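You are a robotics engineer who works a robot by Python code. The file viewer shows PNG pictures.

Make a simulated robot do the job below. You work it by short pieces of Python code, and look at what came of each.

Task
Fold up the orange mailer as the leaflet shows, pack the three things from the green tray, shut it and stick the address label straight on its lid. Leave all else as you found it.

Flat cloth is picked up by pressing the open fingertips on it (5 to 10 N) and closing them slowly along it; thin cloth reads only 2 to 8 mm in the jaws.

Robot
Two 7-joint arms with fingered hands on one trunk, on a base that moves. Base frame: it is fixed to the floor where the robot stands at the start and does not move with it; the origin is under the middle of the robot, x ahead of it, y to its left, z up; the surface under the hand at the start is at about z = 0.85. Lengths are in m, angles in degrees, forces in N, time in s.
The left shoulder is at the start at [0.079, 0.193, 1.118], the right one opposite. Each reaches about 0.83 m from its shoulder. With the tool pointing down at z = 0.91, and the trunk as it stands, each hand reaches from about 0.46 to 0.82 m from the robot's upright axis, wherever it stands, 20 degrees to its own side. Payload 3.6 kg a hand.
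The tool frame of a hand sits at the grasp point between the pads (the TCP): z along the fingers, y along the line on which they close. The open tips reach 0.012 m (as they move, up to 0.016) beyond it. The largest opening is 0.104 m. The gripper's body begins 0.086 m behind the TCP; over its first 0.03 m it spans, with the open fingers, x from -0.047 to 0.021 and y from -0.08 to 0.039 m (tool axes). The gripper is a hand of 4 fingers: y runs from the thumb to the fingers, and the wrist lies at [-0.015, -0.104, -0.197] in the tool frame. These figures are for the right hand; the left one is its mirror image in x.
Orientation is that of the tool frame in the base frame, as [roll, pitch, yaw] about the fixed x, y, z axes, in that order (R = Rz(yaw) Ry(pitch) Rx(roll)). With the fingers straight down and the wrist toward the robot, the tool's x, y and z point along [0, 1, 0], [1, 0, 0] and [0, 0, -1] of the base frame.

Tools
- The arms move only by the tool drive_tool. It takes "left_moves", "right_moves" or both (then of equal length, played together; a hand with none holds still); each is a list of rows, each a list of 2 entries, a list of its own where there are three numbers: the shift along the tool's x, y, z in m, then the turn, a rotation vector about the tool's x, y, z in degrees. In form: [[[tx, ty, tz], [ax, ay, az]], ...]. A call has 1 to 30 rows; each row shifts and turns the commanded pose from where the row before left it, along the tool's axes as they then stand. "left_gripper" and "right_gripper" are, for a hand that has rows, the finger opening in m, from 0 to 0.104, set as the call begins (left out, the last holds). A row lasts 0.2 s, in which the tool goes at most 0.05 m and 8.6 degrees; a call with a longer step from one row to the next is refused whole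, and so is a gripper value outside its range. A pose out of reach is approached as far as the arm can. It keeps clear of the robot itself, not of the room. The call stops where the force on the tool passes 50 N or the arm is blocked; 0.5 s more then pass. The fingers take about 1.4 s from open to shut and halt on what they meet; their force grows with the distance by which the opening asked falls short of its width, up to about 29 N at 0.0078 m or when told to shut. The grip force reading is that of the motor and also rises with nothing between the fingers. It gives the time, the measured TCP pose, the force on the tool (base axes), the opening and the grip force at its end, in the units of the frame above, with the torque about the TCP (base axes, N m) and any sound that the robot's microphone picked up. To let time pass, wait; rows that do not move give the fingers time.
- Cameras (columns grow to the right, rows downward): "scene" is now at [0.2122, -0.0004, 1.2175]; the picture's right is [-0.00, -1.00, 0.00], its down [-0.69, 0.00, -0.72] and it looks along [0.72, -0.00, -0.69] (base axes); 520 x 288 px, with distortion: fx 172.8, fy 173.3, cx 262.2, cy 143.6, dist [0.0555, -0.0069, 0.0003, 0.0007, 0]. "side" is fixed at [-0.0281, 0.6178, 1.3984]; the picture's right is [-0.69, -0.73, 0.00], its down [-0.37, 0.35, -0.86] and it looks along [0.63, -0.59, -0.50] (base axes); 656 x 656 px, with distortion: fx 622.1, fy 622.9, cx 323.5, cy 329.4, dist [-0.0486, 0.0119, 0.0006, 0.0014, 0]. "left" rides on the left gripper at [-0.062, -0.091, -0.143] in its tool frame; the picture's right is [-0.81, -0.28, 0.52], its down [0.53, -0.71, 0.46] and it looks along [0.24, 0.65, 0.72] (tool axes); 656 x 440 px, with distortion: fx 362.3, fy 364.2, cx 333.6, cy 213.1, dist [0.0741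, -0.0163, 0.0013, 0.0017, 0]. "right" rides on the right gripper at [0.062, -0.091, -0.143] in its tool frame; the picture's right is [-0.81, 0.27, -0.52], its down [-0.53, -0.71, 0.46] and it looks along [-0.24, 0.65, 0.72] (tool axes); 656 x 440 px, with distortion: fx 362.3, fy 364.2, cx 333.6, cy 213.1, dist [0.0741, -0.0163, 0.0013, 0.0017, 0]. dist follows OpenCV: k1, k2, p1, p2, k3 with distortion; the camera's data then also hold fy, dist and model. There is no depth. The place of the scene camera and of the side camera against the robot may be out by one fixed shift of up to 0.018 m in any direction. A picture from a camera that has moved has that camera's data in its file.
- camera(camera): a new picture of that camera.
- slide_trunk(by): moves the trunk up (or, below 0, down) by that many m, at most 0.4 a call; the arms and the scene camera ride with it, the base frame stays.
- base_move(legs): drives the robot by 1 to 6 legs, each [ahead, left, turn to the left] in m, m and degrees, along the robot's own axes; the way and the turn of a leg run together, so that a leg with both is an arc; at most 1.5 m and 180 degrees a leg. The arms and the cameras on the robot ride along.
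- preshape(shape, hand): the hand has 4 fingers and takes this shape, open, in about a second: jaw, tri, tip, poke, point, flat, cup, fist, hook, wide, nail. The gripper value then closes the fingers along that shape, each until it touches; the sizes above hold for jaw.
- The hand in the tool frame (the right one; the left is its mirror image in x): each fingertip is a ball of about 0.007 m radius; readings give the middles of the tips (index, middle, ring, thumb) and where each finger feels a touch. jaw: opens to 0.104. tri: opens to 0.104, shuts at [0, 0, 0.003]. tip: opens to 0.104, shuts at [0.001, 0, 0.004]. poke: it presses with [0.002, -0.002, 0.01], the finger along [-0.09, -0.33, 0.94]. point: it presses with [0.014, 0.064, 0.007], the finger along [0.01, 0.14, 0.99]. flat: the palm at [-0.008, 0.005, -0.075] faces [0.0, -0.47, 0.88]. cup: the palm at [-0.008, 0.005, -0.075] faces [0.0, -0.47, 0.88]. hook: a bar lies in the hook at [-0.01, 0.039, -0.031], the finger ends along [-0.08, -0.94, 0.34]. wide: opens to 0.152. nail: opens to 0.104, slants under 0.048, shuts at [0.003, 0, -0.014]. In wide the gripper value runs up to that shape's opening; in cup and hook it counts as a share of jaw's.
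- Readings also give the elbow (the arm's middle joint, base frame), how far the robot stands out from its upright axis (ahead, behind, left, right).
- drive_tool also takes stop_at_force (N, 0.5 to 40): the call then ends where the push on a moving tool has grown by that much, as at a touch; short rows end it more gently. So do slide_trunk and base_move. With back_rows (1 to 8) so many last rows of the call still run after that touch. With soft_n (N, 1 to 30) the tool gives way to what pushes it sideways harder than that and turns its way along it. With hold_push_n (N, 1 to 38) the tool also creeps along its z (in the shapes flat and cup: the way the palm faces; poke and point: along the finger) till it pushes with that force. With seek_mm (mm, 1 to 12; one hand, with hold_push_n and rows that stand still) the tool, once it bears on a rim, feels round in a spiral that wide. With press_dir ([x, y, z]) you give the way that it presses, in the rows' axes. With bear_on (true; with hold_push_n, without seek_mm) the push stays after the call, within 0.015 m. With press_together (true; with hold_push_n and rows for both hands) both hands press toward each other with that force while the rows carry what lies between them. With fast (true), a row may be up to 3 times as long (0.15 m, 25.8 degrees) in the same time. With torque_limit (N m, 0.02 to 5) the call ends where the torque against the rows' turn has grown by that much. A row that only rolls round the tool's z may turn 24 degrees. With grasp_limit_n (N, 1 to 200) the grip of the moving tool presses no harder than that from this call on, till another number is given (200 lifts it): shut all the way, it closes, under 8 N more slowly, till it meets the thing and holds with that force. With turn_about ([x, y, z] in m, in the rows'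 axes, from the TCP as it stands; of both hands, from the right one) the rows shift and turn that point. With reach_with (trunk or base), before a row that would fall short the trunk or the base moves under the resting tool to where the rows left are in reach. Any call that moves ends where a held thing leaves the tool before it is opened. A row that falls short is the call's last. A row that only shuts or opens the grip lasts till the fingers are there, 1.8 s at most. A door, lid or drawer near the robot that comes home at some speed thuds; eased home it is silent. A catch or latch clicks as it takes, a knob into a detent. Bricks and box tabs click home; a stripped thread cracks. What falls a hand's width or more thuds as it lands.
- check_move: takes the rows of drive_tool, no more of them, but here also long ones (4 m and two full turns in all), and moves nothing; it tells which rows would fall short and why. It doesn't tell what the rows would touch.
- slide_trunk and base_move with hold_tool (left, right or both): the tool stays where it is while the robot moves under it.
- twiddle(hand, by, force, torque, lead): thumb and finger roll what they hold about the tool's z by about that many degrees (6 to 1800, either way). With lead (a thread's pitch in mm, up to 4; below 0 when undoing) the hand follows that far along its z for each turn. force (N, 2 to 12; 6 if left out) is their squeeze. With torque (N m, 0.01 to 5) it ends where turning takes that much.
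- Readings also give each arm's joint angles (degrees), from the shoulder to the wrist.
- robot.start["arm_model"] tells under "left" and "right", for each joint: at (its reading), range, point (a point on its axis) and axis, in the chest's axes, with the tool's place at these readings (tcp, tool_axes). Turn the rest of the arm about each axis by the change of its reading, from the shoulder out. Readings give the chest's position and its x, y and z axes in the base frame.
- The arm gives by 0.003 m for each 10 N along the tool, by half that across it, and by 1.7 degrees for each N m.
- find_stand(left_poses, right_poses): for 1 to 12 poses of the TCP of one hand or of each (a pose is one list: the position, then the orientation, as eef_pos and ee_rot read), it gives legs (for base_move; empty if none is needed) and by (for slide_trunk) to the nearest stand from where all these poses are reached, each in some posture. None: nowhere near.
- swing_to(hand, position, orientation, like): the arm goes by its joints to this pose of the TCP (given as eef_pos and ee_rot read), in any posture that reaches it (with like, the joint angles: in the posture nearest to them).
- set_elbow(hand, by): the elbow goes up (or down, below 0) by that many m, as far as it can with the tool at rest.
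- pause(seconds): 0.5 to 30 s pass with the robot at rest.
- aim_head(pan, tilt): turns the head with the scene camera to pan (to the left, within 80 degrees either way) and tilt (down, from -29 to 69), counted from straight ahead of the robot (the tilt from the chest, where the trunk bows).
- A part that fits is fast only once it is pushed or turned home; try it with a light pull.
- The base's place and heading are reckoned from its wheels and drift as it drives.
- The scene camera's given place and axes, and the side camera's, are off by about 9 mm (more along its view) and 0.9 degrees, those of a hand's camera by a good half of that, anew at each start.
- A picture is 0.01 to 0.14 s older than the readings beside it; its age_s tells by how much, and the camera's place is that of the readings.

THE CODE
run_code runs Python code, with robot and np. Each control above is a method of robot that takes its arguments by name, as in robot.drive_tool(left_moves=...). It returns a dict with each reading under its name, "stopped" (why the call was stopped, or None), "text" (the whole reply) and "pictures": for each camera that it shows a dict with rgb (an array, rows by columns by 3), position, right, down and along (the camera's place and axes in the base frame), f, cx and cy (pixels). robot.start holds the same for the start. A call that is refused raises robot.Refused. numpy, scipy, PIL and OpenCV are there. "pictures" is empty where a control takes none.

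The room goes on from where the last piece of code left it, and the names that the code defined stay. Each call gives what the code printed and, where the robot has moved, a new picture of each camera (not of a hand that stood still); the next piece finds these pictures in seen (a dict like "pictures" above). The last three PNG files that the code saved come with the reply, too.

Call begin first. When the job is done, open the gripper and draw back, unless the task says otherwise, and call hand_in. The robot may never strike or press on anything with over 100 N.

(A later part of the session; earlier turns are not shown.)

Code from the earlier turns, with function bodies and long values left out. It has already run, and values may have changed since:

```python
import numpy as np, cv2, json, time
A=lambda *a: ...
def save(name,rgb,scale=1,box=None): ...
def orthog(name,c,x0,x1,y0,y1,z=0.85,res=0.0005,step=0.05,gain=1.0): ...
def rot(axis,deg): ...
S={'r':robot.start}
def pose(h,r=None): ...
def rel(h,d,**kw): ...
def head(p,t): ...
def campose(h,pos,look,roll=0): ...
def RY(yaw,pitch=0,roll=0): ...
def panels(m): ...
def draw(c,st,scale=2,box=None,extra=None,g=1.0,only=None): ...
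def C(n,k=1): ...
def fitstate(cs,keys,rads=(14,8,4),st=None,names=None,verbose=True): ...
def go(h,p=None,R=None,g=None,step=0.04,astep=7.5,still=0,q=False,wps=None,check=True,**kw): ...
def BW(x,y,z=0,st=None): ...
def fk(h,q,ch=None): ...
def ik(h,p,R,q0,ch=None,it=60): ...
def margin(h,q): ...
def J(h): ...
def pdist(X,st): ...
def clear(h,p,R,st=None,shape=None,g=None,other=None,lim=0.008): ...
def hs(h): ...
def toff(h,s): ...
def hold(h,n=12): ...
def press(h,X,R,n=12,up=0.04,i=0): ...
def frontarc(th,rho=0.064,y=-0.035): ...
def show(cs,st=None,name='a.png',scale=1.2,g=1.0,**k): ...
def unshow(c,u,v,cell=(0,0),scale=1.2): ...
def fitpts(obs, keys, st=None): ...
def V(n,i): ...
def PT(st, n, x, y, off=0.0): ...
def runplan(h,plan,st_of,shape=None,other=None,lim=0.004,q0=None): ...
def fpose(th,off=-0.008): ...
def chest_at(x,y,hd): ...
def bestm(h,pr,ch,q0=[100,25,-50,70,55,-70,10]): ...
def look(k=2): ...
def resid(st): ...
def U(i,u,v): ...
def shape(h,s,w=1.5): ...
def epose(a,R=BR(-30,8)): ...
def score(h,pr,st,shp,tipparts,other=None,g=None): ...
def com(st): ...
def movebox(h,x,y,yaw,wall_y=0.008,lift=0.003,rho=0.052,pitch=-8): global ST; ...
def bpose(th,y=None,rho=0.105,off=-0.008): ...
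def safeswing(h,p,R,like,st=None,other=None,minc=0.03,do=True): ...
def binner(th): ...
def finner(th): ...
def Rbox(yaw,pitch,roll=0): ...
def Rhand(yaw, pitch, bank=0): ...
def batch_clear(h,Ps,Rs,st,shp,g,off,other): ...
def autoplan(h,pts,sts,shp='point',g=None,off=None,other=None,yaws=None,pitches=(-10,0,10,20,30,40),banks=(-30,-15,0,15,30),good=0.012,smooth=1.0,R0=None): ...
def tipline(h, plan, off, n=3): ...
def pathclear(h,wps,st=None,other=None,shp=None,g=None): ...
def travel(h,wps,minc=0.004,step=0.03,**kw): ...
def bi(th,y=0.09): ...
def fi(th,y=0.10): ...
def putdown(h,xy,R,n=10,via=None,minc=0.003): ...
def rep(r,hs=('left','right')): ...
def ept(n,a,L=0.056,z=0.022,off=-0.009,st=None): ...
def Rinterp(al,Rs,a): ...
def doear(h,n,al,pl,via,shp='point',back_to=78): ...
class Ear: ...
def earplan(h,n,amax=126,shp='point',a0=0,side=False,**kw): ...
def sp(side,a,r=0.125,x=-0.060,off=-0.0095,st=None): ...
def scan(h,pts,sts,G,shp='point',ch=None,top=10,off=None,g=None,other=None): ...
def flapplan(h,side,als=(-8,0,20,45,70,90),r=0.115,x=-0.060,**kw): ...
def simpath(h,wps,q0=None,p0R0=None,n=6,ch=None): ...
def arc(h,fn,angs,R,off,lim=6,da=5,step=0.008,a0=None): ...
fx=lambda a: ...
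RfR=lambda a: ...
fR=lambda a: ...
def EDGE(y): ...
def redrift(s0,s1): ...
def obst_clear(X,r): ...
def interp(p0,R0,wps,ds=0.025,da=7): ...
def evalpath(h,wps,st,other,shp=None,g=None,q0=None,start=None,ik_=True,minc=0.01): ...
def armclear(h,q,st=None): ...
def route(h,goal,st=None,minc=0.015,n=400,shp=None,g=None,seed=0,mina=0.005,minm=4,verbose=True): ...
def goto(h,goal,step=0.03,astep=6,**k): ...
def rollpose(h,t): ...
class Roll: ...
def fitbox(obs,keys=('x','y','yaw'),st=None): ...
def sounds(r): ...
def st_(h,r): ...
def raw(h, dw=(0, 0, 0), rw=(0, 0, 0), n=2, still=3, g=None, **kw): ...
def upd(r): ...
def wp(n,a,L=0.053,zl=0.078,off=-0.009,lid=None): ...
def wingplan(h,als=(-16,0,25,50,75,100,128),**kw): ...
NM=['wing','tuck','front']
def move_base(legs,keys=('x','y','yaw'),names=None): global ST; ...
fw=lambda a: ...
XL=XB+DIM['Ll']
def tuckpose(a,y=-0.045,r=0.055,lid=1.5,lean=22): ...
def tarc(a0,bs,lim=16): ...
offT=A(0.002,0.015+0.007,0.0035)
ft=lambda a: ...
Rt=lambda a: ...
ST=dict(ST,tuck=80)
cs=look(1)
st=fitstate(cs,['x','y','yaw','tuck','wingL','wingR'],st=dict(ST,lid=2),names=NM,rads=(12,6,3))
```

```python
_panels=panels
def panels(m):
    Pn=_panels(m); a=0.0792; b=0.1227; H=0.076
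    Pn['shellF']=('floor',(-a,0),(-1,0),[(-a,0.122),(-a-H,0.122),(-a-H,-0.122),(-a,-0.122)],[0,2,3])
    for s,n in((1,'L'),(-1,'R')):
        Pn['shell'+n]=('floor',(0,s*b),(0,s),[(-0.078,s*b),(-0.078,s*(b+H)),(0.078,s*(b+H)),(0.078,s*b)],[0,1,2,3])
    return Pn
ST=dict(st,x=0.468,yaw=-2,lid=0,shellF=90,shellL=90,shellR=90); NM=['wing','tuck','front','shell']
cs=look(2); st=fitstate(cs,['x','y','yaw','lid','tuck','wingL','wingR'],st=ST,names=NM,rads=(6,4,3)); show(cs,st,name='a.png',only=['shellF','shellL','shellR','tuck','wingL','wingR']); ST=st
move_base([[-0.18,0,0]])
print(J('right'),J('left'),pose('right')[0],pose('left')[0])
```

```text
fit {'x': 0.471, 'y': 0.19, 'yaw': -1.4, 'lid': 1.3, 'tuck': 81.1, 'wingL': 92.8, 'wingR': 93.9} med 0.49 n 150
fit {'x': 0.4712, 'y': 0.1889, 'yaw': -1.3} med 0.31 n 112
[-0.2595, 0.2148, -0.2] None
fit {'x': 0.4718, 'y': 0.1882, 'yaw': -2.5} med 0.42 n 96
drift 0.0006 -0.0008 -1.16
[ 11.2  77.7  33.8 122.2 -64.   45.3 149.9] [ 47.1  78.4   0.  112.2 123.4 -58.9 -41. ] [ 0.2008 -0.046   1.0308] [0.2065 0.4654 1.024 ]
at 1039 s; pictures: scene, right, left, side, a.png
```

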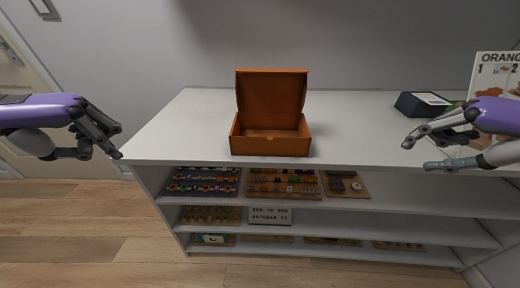

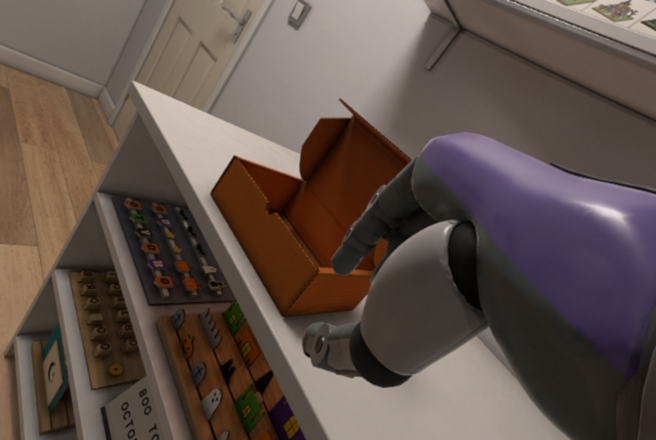

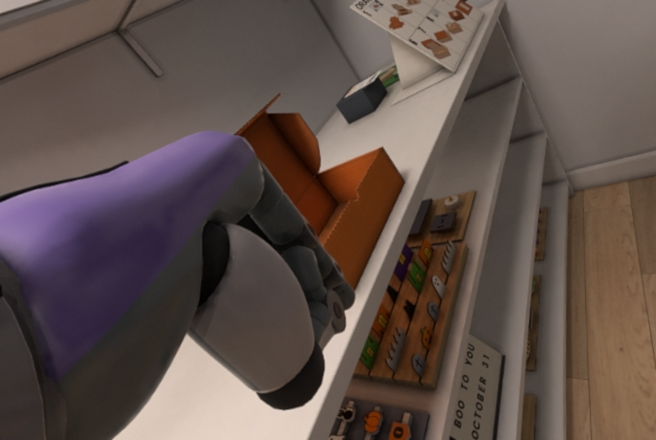

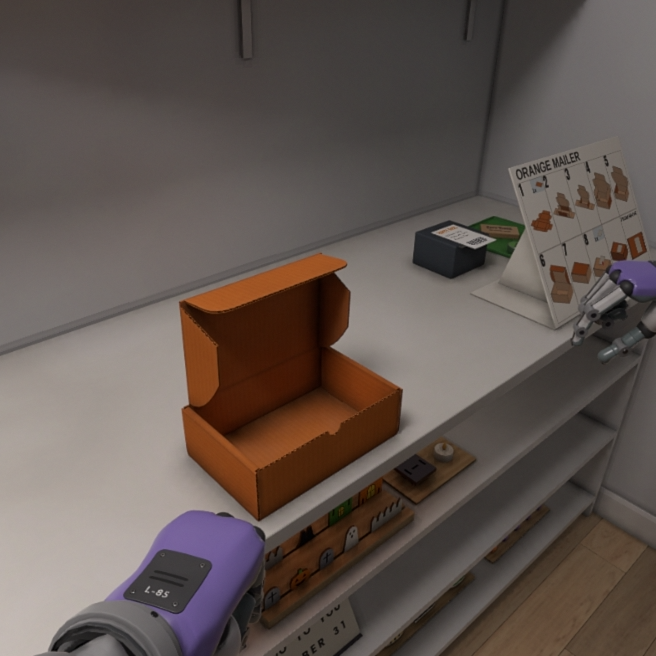

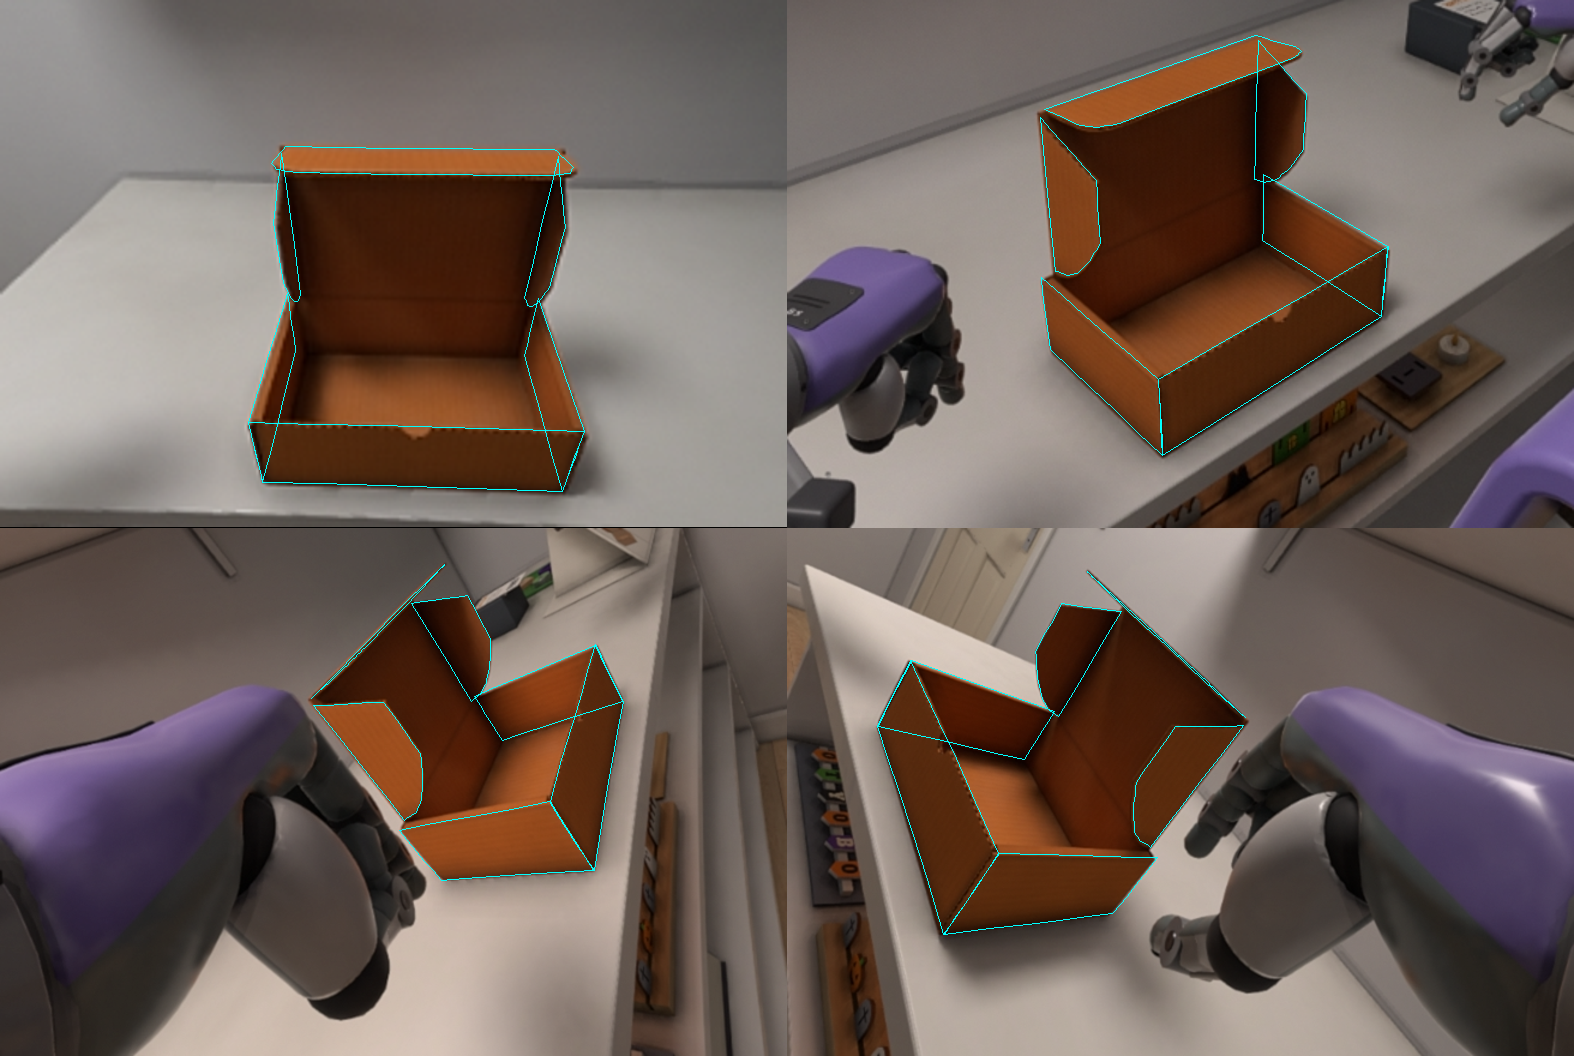

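```python
redrift(ST,dict(ST,yaw=-1.5)); ST=dict(ST,yaw=-1.5)
def BP(x,y,z):
    bx,by,hd=S['r']['robot x, y, heading']; return A(bx,by,0)+rot([0,0,1],hd)@A(x,y,z)
def HD(): return S['r']['robot x, y, heading'][2]
shape('left','jaw',0.5); shape('right','jaw',0.5)
safeswing('right',BP(0.38,-0.30,0.92),RY(HD()+10,50,0),A(30,25,-20,110,40,-30,30))
print(J('right'),S['r']['right_elbow'])
safeswing('left',BP(0.46,0.22,1.08),RY(HD()-40,20,0),A(100,25,-50,90,55,-70,10))
print(J('left'),S['r']['stands out'])
```

```text
drift 0.0 0.0 1.01
Traceback (most recent call last):
  File "code166", line 6, in <module>
    safeswing('right',BP(0.38,-0.30,0.92),RY(HD()+10,50,0),A(30,25,-20,110,40,-30,30))
    ~~~~~~~~~^^^^^^^^^^^^^^^^^^^^^^^^^^^^^^^^^^^^^^^^^^^^^^^^^^^^^^^^^^^^^^^^^^^^^^^^^
  File "code64", line 3, in safeswing
    q1,e=ik(h,A(p),R,like); assert e<1e-3,('no ik',e); worst=1; q0=J(h)
                                   ^^^^^^
AssertionError: ('no ik', np.float64(0.011886461521903258))
at 1042 s; pictures: scene, right, left, side
```

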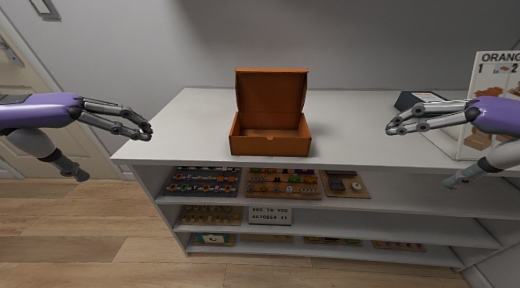

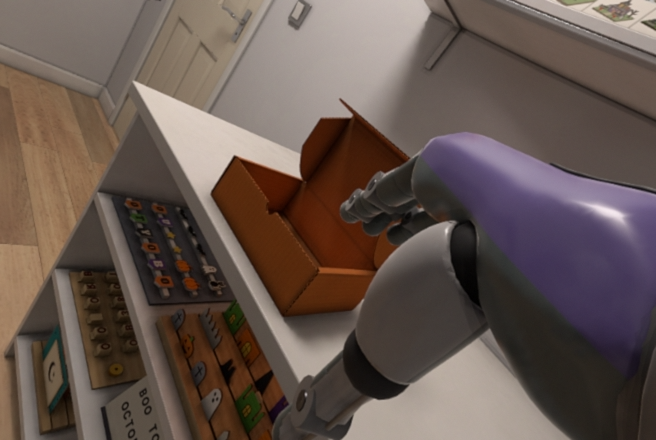

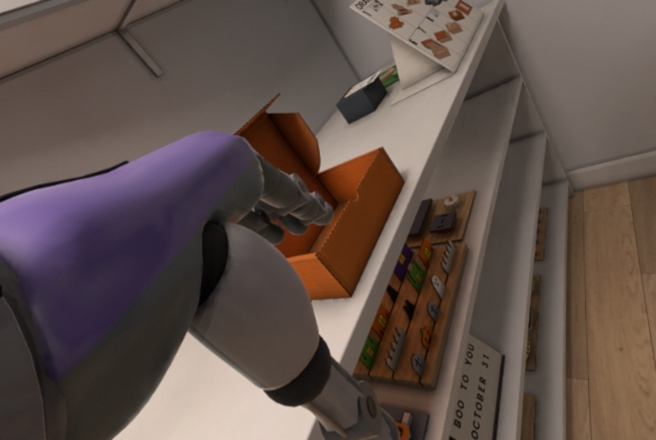

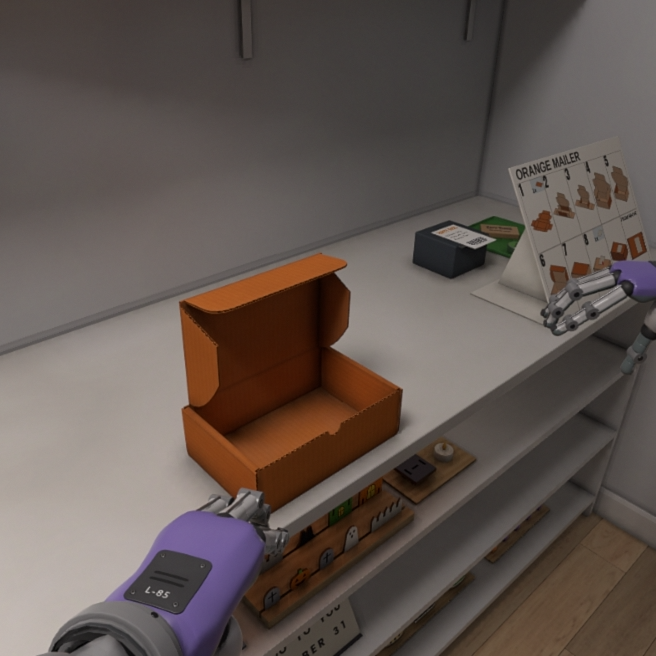

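```python
bx,by,hd=S['r']['robot x, y, heading']
for q in [(10,20,0,45,60,-30,0),(20,15,0,30,80,-30,0),(0,15,0,60,80,-40,0),(15,15,0,50,85,-45,0),(70,25,-35,115,60,-70,10),(85,25,-45,110,55,-75,10)]:
    p,R,pts=fk('right',A(q))[:3]; print(q,(p-A(bx,by,0)).round(2),(pts[3]-A(bx,by,0)).round(2),(pts[5]-A(bx,by,0)).round(2),R[:,2].round(2))
print(robot.start['arm_model']['right']['joints'] if 'joints' in robot.start['arm_model']['right'] else robot.start['arm_model']['right'].keys())
```

```text
(10, 20, 0, 45, 60, -30, 0) [ 0.09 -0.31  0.36] [-0.   -0.3   0.84] [ 0.09 -0.37  0.57] [-0.35  0.55 -0.76]
(20, 15, 0, 30, 80, -30, 0) [ 0.15 -0.24  0.35] [ 0.05 -0.27  0.82] [ 0.11 -0.34  0.55] [-0.07  0.77 -0.64]
(0, 15, 0, 60, 80, -40, 0) [ 0.1  -0.17  0.42] [-0.06 -0.27  0.85] [ 0.06 -0.31  0.59] [-0.16  0.86 -0.48]
(15, 15, 0, 50, 85, -45, 0) [ 0.22 -0.17  0.42] [ 0.02 -0.27  0.82] [ 0.16 -0.32  0.57] [-0.06  0.91 -0.4 ]
(70, 25, -35, 115, 60, -70, 10) [0.49 0.04 0.92] [ 0.28 -0.31  0.91] [ 0.44 -0.13  1.06] [-0.01  0.4  -0.91]
(85, 25, -45, 110, 55, -75, 10) [0.53 0.03 0.94] [ 0.32 -0.3   0.96] [ 0.46 -0.1   1.11] [ 0.12  0.17 -0.98]
dict_keys(['at', 'range', 'point', 'axis', 'slides', 'tcp', 'tool_axes'])
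at 1042 s; pictures: none, as the robot has not moved
```

```python
safeswing('right',BP(0.47,-0.17,1.02),RY(HD()+40,20,0),A(80,35,-35,110,70,-70,0))
safeswing('left',BP(0.47,0.17,1.02),RY(HD()-40,20,0),A(80,35,-35,110,70,-70,0))
print(J('left'),J('right'),S['r']['stands out'])
r=upd(robot.base_move(legs=[[0.0,-0.30,0]])); print(r['robot x, y, heading'],r['stopped'])
r=upd(robot.slide_trunk(by=0.17)); print(r['chest position'],r['chest axes'],pose('right')[0])
head(-30,38)
```

```text
swing to [ 65.  64. -12. 133.  77. -66.  12.] min clearance 0.157
  right [0.2111, 0.0345, 1.0194] [160.1, 0.0, 129.5] F [-0.1, 0.1, 0.5] w 0.0982 g 0.1 
   J [ 72.2  72.2 -23.8 132.5  79.6 -56.8  14.1] elbow [-0.092, -0.2739, 1.0553]
swing to [ 67.  62. -14. 133.  75. -68.  13.] min clearance 0.165
  left [0.2133, 0.3731, 1.0206] [160.2, -0.1, 49.5] F [-0.2, -0.9, -0.9] w 0.0974 g 0.1 
   J [ 73.3  69.1 -23.8 133.2  77.4 -59.9  15.7] elbow [-0.0744, 0.6914, 1.0472]
[ 73.3  69.1 -23.8 133.2  77.4 -59.9  15.7] [ 72.2  72.2 -23.8 132.5  79.6 -56.8  14.1] [0.541, 0.272, 0.556, 0.561]
[-0.2543, -0.0848, -0.9] None
[-0.2611, -0.0854, 1.3044] [[0.9837, -0.0113, -0.1795], [0.0115, 0.9999, 0.0], [0.1795, -0.0021, 0.9838]] [ 0.2099 -0.2652  1.1881]
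at 1057 s; pictures: scene, right, left, side
```

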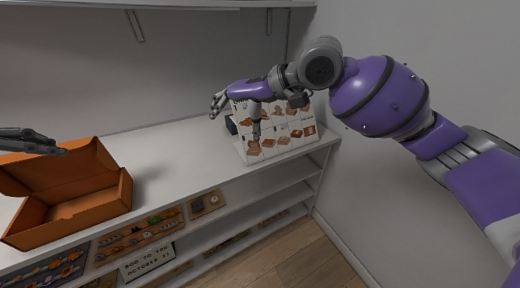

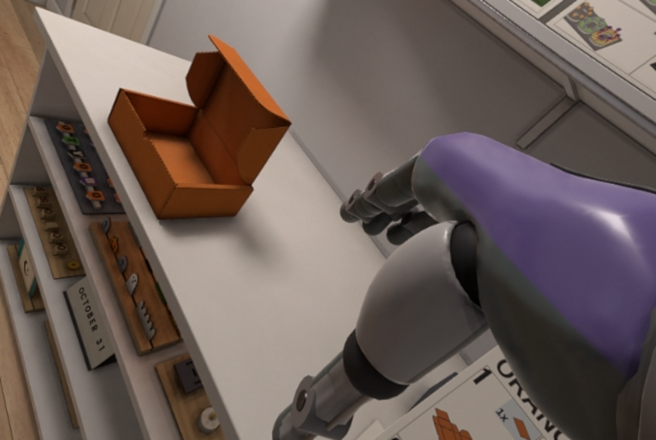

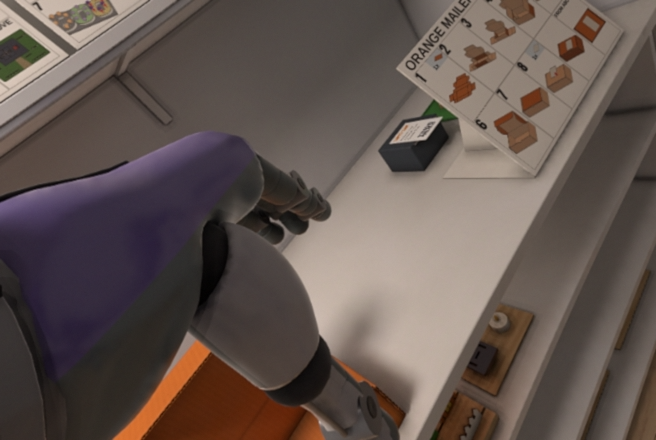

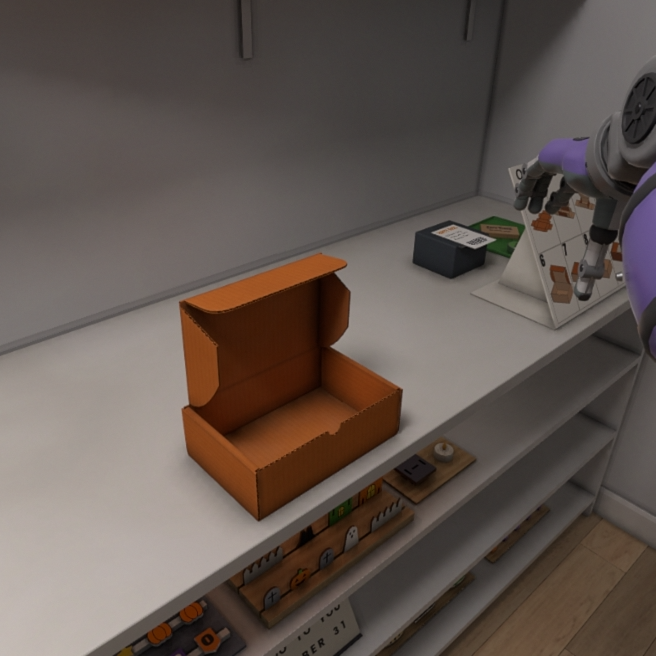

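```python
bx,by,hd=S['r']['robot x, y, heading']
for q in [(-10,22,0,75,70,-30,0),(0,22,0,70,70,-30,0),(-15,22,0,95,70,-30,0),(-20,20,0,100,80,-20,0)]:
    p,R,pts=fk('right',A(q))[:3]; print(q,(p-A(bx,by,0)).round(2),(pts[3]-A(bx,by,0)).round(2),(pts[5]-A(bx,by,0)).round(2),R[:,2].round(2),margin('right',A(q)))
print(robot.start['arm_model']['right']['range'])
```

```text
(-10, 22, 0, 75, 70, -30, 0) [ 0.26 -0.25  0.67] [-0.06 -0.31  1.02] [ 0.16 -0.35  0.84] [ 0.04  0.65 -0.76] 45.0
(0, 22, 0, 70, 70, -30, 0) [ 0.35 -0.27  0.69] [-0.01 -0.31  1.01] [ 0.22 -0.36  0.85] [ 0.13  0.64 -0.76] 45.0
(-15, 22, 0, 95, 70, -30, 0) [ 0.3  -0.2   0.76] [-0.09 -0.31  1.03] [ 0.17 -0.31  0.9 ] [ 0.14  0.7  -0.71] 45.0
(-20, 20, 0, 100, 80, -20, 0) [ 0.31 -0.18  0.8 ] [-0.11 -0.3   1.03] [ 0.15 -0.29  0.9 ] [ 0.33  0.76 -0.57] 43.0
[[-66.0, 170.0], [-23.0, 147.0], [-147.0, 147.0], [2.0, 144.0], [-164.0, 164.0], [-115.0, 115.0], [-172.0, 172.0]]
at 1057 s; pictures: none, as the robot has not moved
```

```python
qp=A(-20,22,0,78,70,-30,0); p,R=fk('right',qp)[:2]; print(p-A(bx,by,0))
go('right',g=0.02,still=4,q=True)
safeswing('right',p,R,qp)
print(S['r']['stands out'])
r=upd(robot.slide_trunk(by=-0.10)); print(r['chest position'],r['chest axes'],pose('right')[0],pose('left')[0],J('right'),r['stands out'],fk('left',J('left'))[2][1])
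```

```text
[ 0.1673 -0.2441  0.6446]
swing to [-20.  22.   0.  78.  70. -30.   0.] min clearance 0.132
  right [-0.0871, -0.3294, 0.6442] [-152.1, -31.8, 50.5] F [0.2, 0.6, -0.1] w 0.0205 g 0.1 
   J [-19.9  22.7  -1.1  77.5  70.6 -29.2   0.2] elbow [-0.363, -0.3992, 1.0385]
[0.54, 0.26, 0.53, 0.423]
[-0.2109, -0.0859, 1.2016] [[0.8978, -0.0102, -0.4402], [0.0114, 0.9999, 0.0001], [0.4402, -0.0051, 0.8979]] [-0.0853 -0.3297  0.5465] [0.213  0.0743 1.0905] [-12.4  25.1  -2.   82.7  77.  -24.6  -3.4] [0.541, 0.26, 0.541, 0.424] [-0.1907  0.1065  1.1928]
at 1067 s; pictures: scene, right, left, side
```

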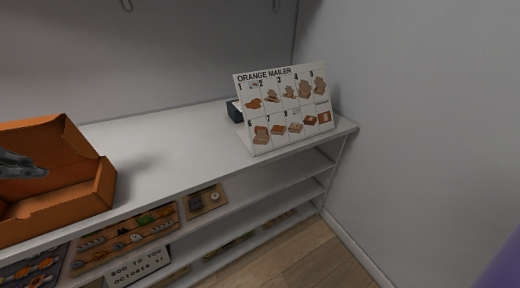

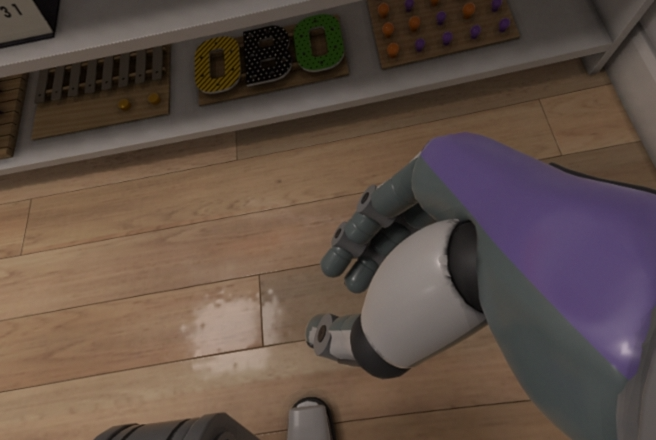

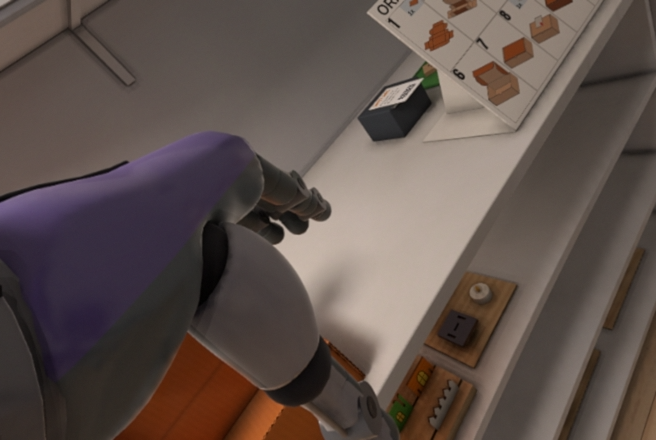

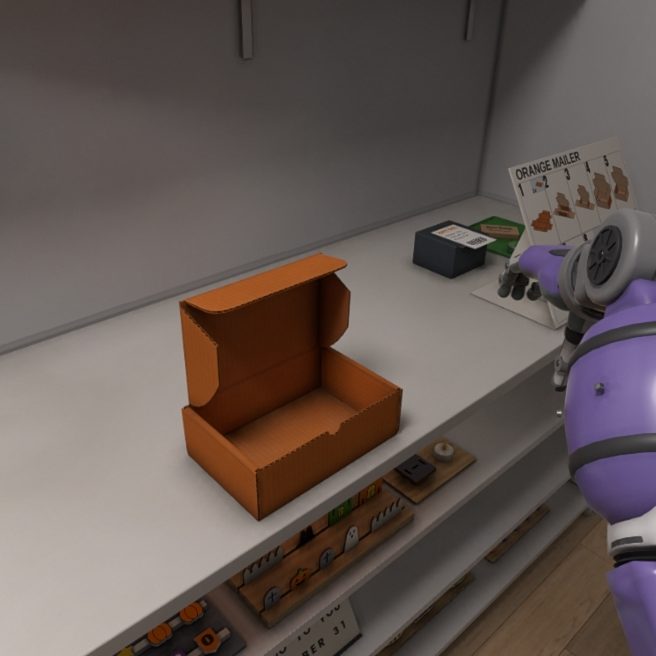

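```python
r=upd(robot.base_move(legs=[[0.0,-0.14,0],[0.22,0,0]])); print(r['robot x, y, heading'],r['stopped'],pose('left')[0],pose('right')[0])
print(fk('left',J('left'))[2][1])
for pos in [(0.55,-0.16,1.15),(0.55,-0.22,1.22),(0.6,-0.15,1.2)]:
  for roll in (0,-30,-60,30):
    p,R=campose('left',A(pos),A(0.76,-0.62,0.86),roll); q,e=ik('left',p,R,J('left'))
    print(pos,roll,p.round(2),R[:,2].round(2),round(e,3),round(margin('left',q)),q.round())
```

```text
[-0.0355, -0.2213, -0.7] None [ 0.4328 -0.0679  1.0901] [ 0.1336 -0.4713  0.5463]
[ 0.0297 -0.0359  1.1911]
(0.55, -0.16, 1.15) 0 [ 0.61 -0.28  1.03] [-0.31 -0.58 -0.75] 0.0 29 [ 97.   6. -35.  37.  95. -73. -29.]
(0.55, -0.16, 1.15) -30 [ 0.59 -0.29  1.04] [-0.38 -0.79 -0.48] 0.0 33 [ 85.  10. -31.  54.  93. -66.   5.]
(0.55, -0.16, 1.15) -60 [ 0.58 -0.3   1.05] [-0.29 -0.94 -0.17] 0.0 35 [ 75.  12. -29.  71.  86. -57.  42.]
(0.55, -0.16, 1.15) 30 [ 0.62 -0.28  1.04] [-0.08 -0.37 -0.93] 0.0 22 [107.   1. -40.  24.  93. -77. -58.]
(0.55, -0.22, 1.22) 0 [ 0.61 -0.32  1.08] [-0.33 -0.49 -0.81] 0.0 24 [105.   1. -38.  35.  87. -75. -14.]
(0.55, -0.22, 1.22) -30 [ 0.59 -0.33  1.09] [-0.38 -0.74 -0.56] 0.0 30 [ 93.   7. -35.  58.  82. -68.  24.]
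(0.55, -0.22, 1.22) -60 [ 0.58 -0.34  1.1 ] [-0.25 -0.93 -0.28] 0.0 31 [ 83.   8. -32.  75.  70. -63.  63.]
(0.55, -0.22, 1.22) 30 [ 0.62 -0.32  1.09] [-0.12 -0.24 -0.96] 0.011 1 [121. -11. -42.   3.  88. -78. -55.]
(0.6, -0.15, 1.2) 0 [ 0.64 -0.27  1.07] [-0.38 -0.49 -0.78] 0.038 1 [115.  -3. -36.   3.  96. -83. -43.]
(0.6, -0.15, 1.2) -30 [ 0.63 -0.28  1.08] [-0.47 -0.71 -0.52] 0.009 1 [112.  -2. -32.   3.  98. -79. -18.]
(0.6, -0.15, 1.2) -60 [ 0.62 -0.29  1.09] [-0.39 -0.89 -0.23] 0.0 32 [ 91.   9. -29.  50.  91. -68.  34.]
(0.6, -0.15, 1.2) 30 [ 0.66 -0.27  1.08] [-0.14 -0.29 -0.95] 0.05 1 [118.  -5. -41.   3.  93. -84. -68.]
at 1073 s; pictures: scene, right, left, side
```

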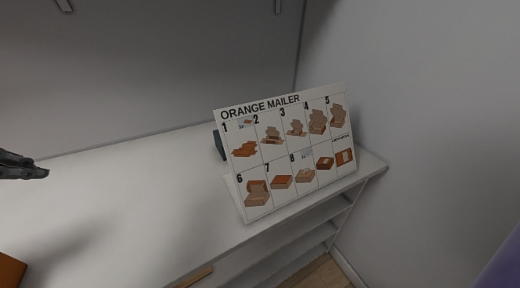

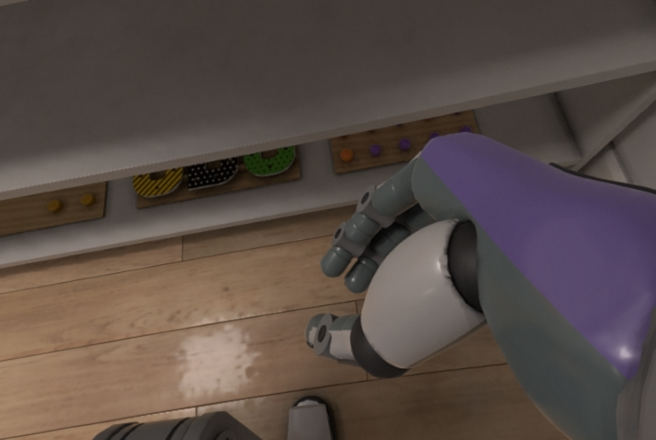

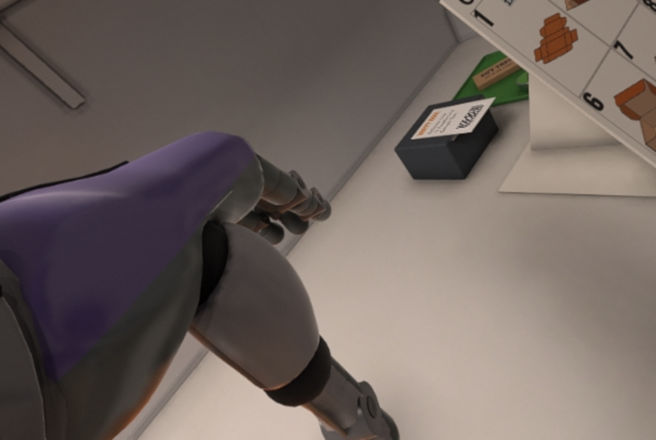

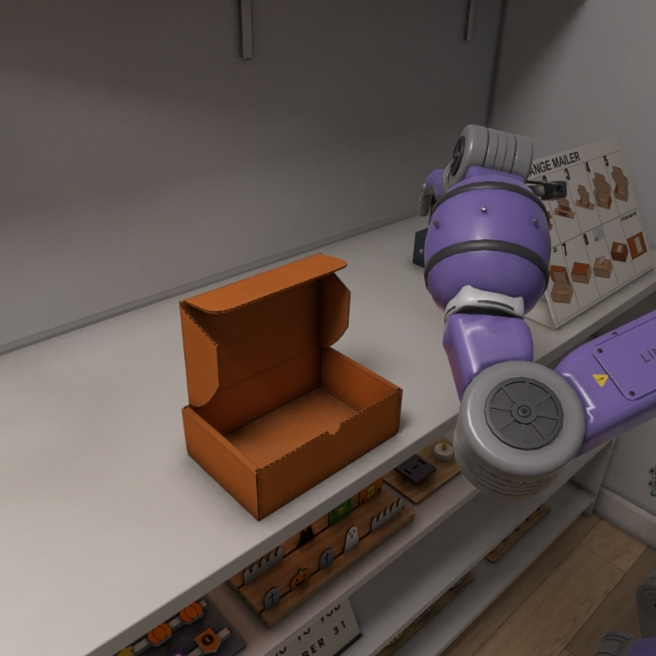

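```python
V0=[C('left',3),C('scene',3)]
go('left',g=0.02,still=3,q=True)
goto('left',(A(0.64,-0.17,1.10),RY(-50,25,0)))
V1=C('left',4); save('b1.png',V1['rgb'],2)
goto('left',(A(0.70,-0.24,1.10),RY(-45,25,0)))
V2=C('left',4); save('b2.png',V2['rgb'],2)
```

```text
route 1 wps, margin 17 arm 51 hand 127 mm [ 92.  26. -36.  76.  73. -63. -19.]
route 1 wps, margin 33 arm 58 hand 156 mm [100.  11. -40.  55.  65. -56. -19.]
at 1081 s; pictures: scene, left, side, b1.png, b2.png
```

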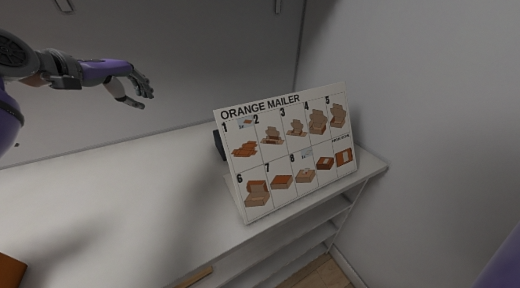

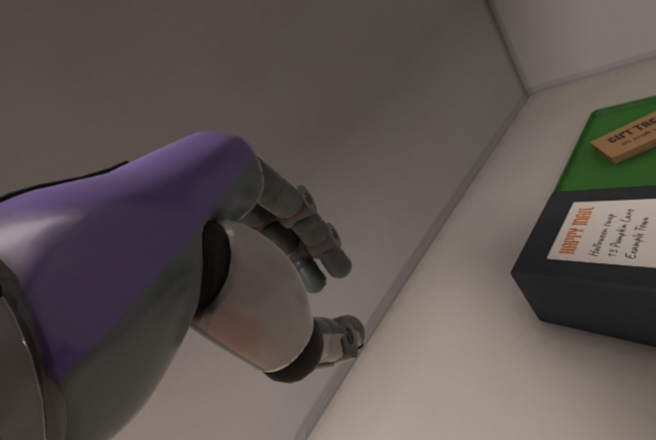

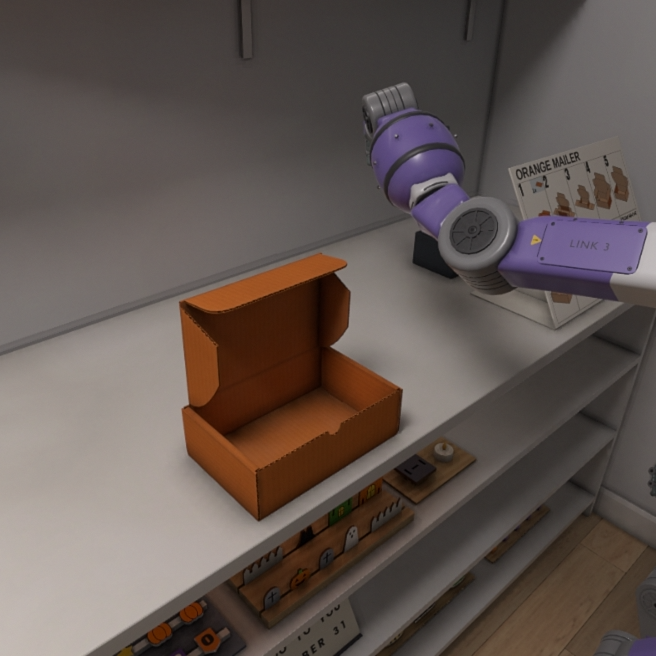

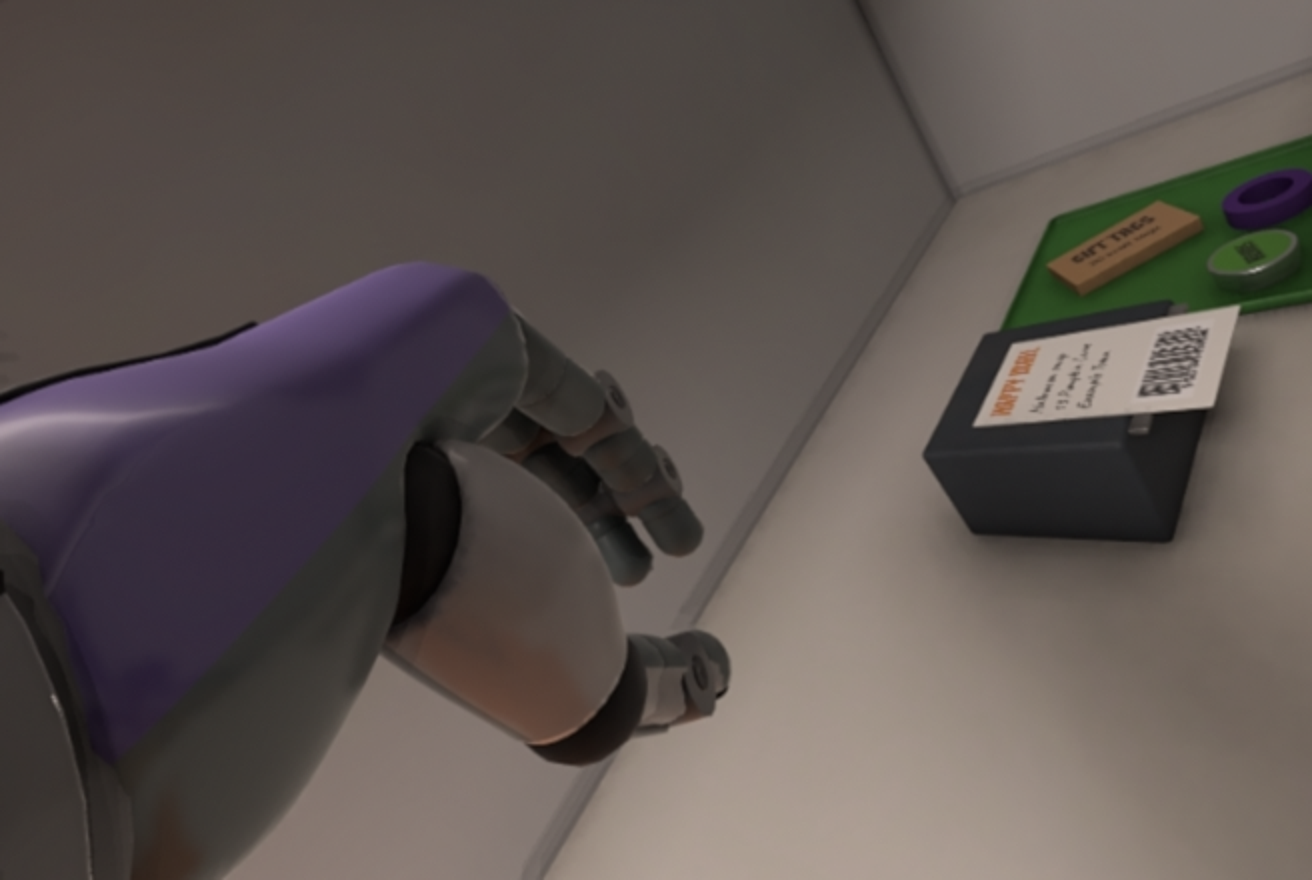

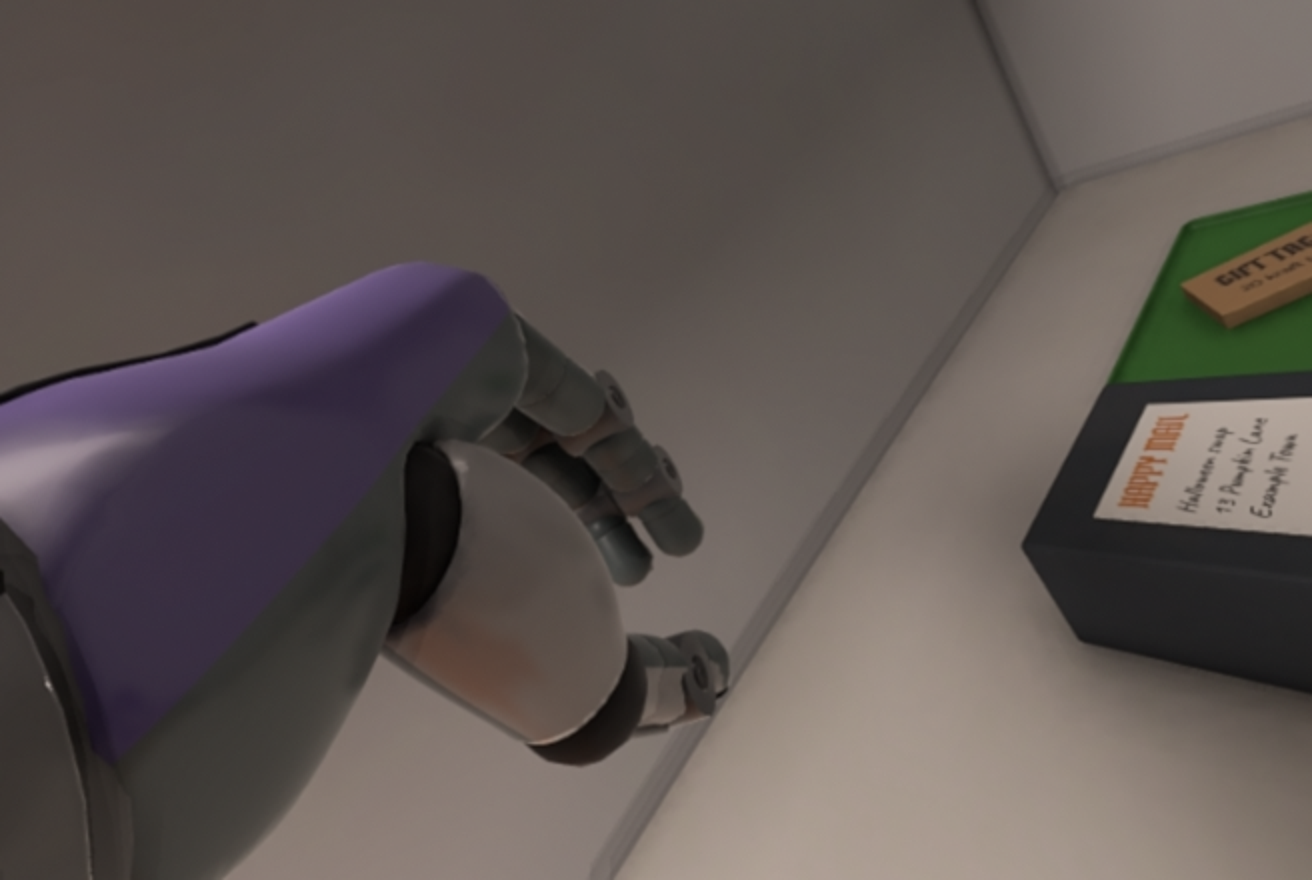

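```python
goto('left',(A(0.64,-0.27,1.12),RY(-78,12,0)))
V3=C('left',4); save('b1.png',V3['rgb'],2)
orthog('b2.png',V3,0.35,0.95,-0.95,-0.3,z=0.86,res=0.0007,gain=1.5)
```

```text
Traceback (most recent call last):
  File "code173", line 1, in <module>
    goto('left',(A(0.64,-0.27,1.12),RY(-78,12,0)))
    ~~~~^^^^^^^^^^^^^^^^^^^^^^^^^^^^^^^^^^^^^^^^^^
Abort: no route
at 1081 s; pictures: none, as the robot has not moved
```

```python
sh=fk('left',J('left'))[2][1]
for P,ypr in [((0.58,-0.24,1.10),(-72,14,0)),((0.6,-0.24,1.08),(-68,14,0))]:
    R=RY(*ypr); print(np.linalg.norm(A(P)+R@A(0.015,-0.104,-0.197)-sh), evalpath('left',[(A(P),R)],ST,hs('right')))
goto('left',(A(0.6,-0.24,1.08),RY(-68,14,0)))
V3=C('left',4); save('b1.png',V3['rgb'],2)
orthog('b2.png',V3,0.35,0.95,-0.95,-0.3,z=0.86,res=0.0007,gain=1.5)
```

```text
0.5256293998391697 (np.float64(35.22783243745968), np.float64(0.08500817504785456), np.float64(0.09408378747657305), array([ 98.8274,  16.2707, -39.3201,  69.8641,  81.277 , -79.7722, -30.6894]))
0.5332832087493021 (np.float64(35.217474499010684), np.float64(0.08296291222337475), np.float64(0.09628302043306466), array([ 97.8842,  15.3935, -40.1791,  66.8359,  78.3937, -76.153 , -30.5158]))
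route 1 wps, margin 35 arm 82 hand 96 mm [ 98.  15. -40.  67.  78. -76. -31.]
at 1083 s; pictures: scene, left, side, b1.png, b2.png
```

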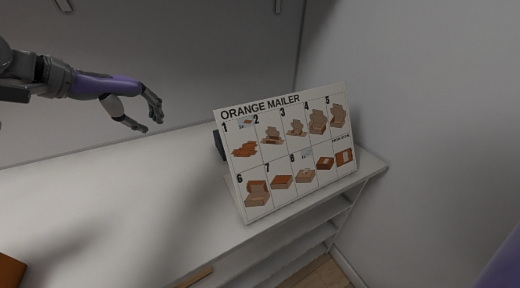

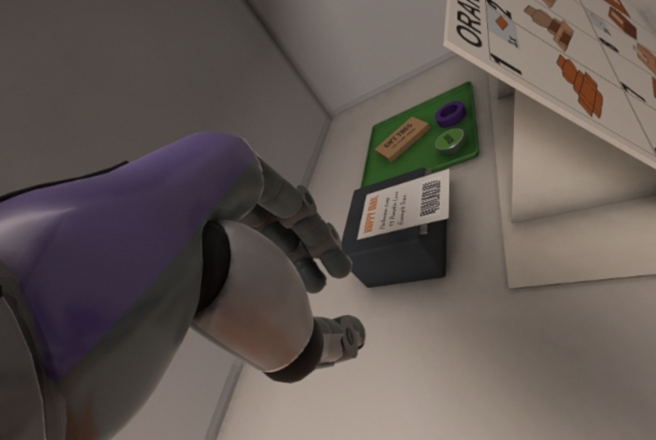

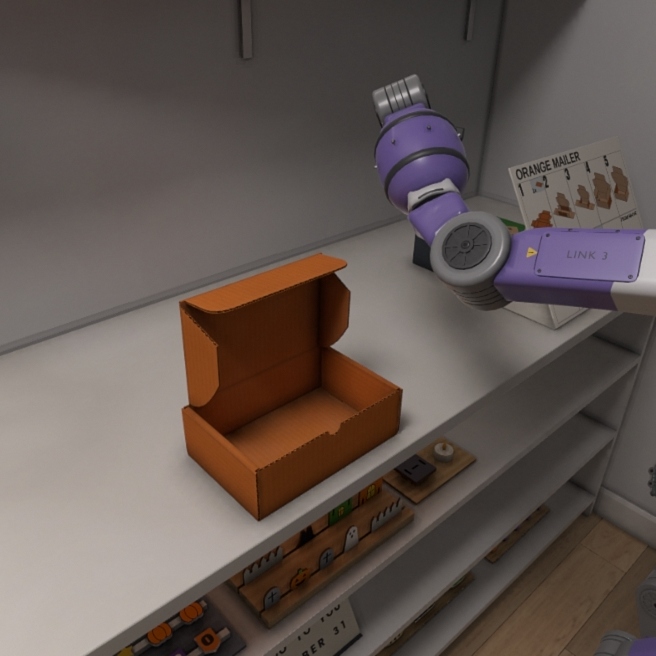

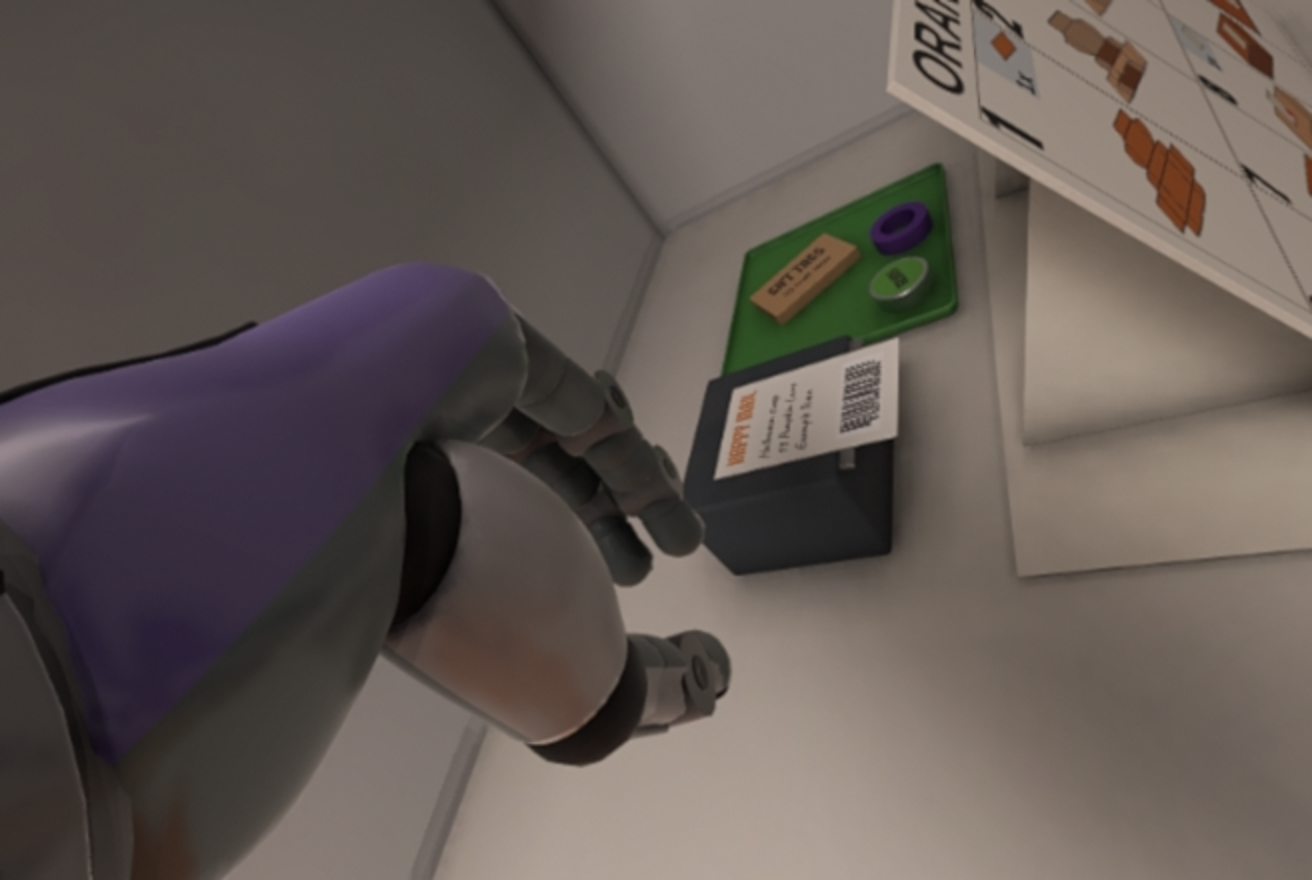

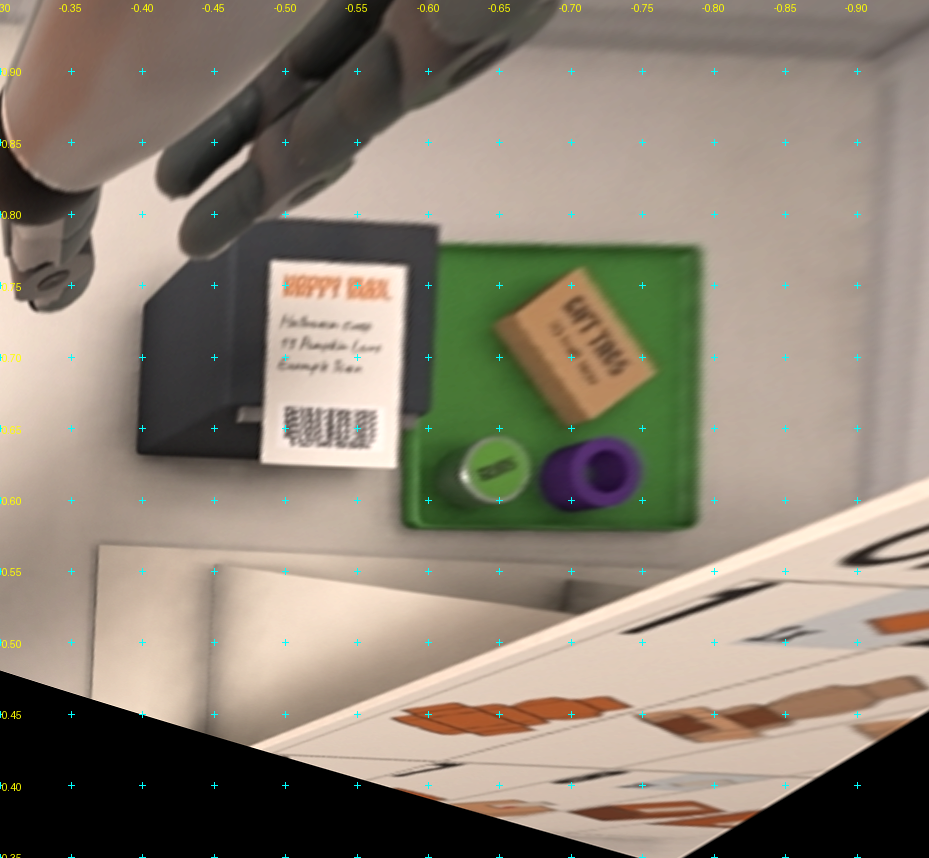

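```python
Sc=C('scene',6)
draw(Sc,None,scale=6,box=(200,70,380,240)).save('b1.png')
draw(V3,None,scale=5,box=(330,60,530,300),g=1.5).save('b2.png')
draw(V1,None,scale=5,box=(450,60,656,290),g=1.5).save('b3.png')
```

```text
at 1083 s; pictures: b1.png, b2.png, b3.png
```

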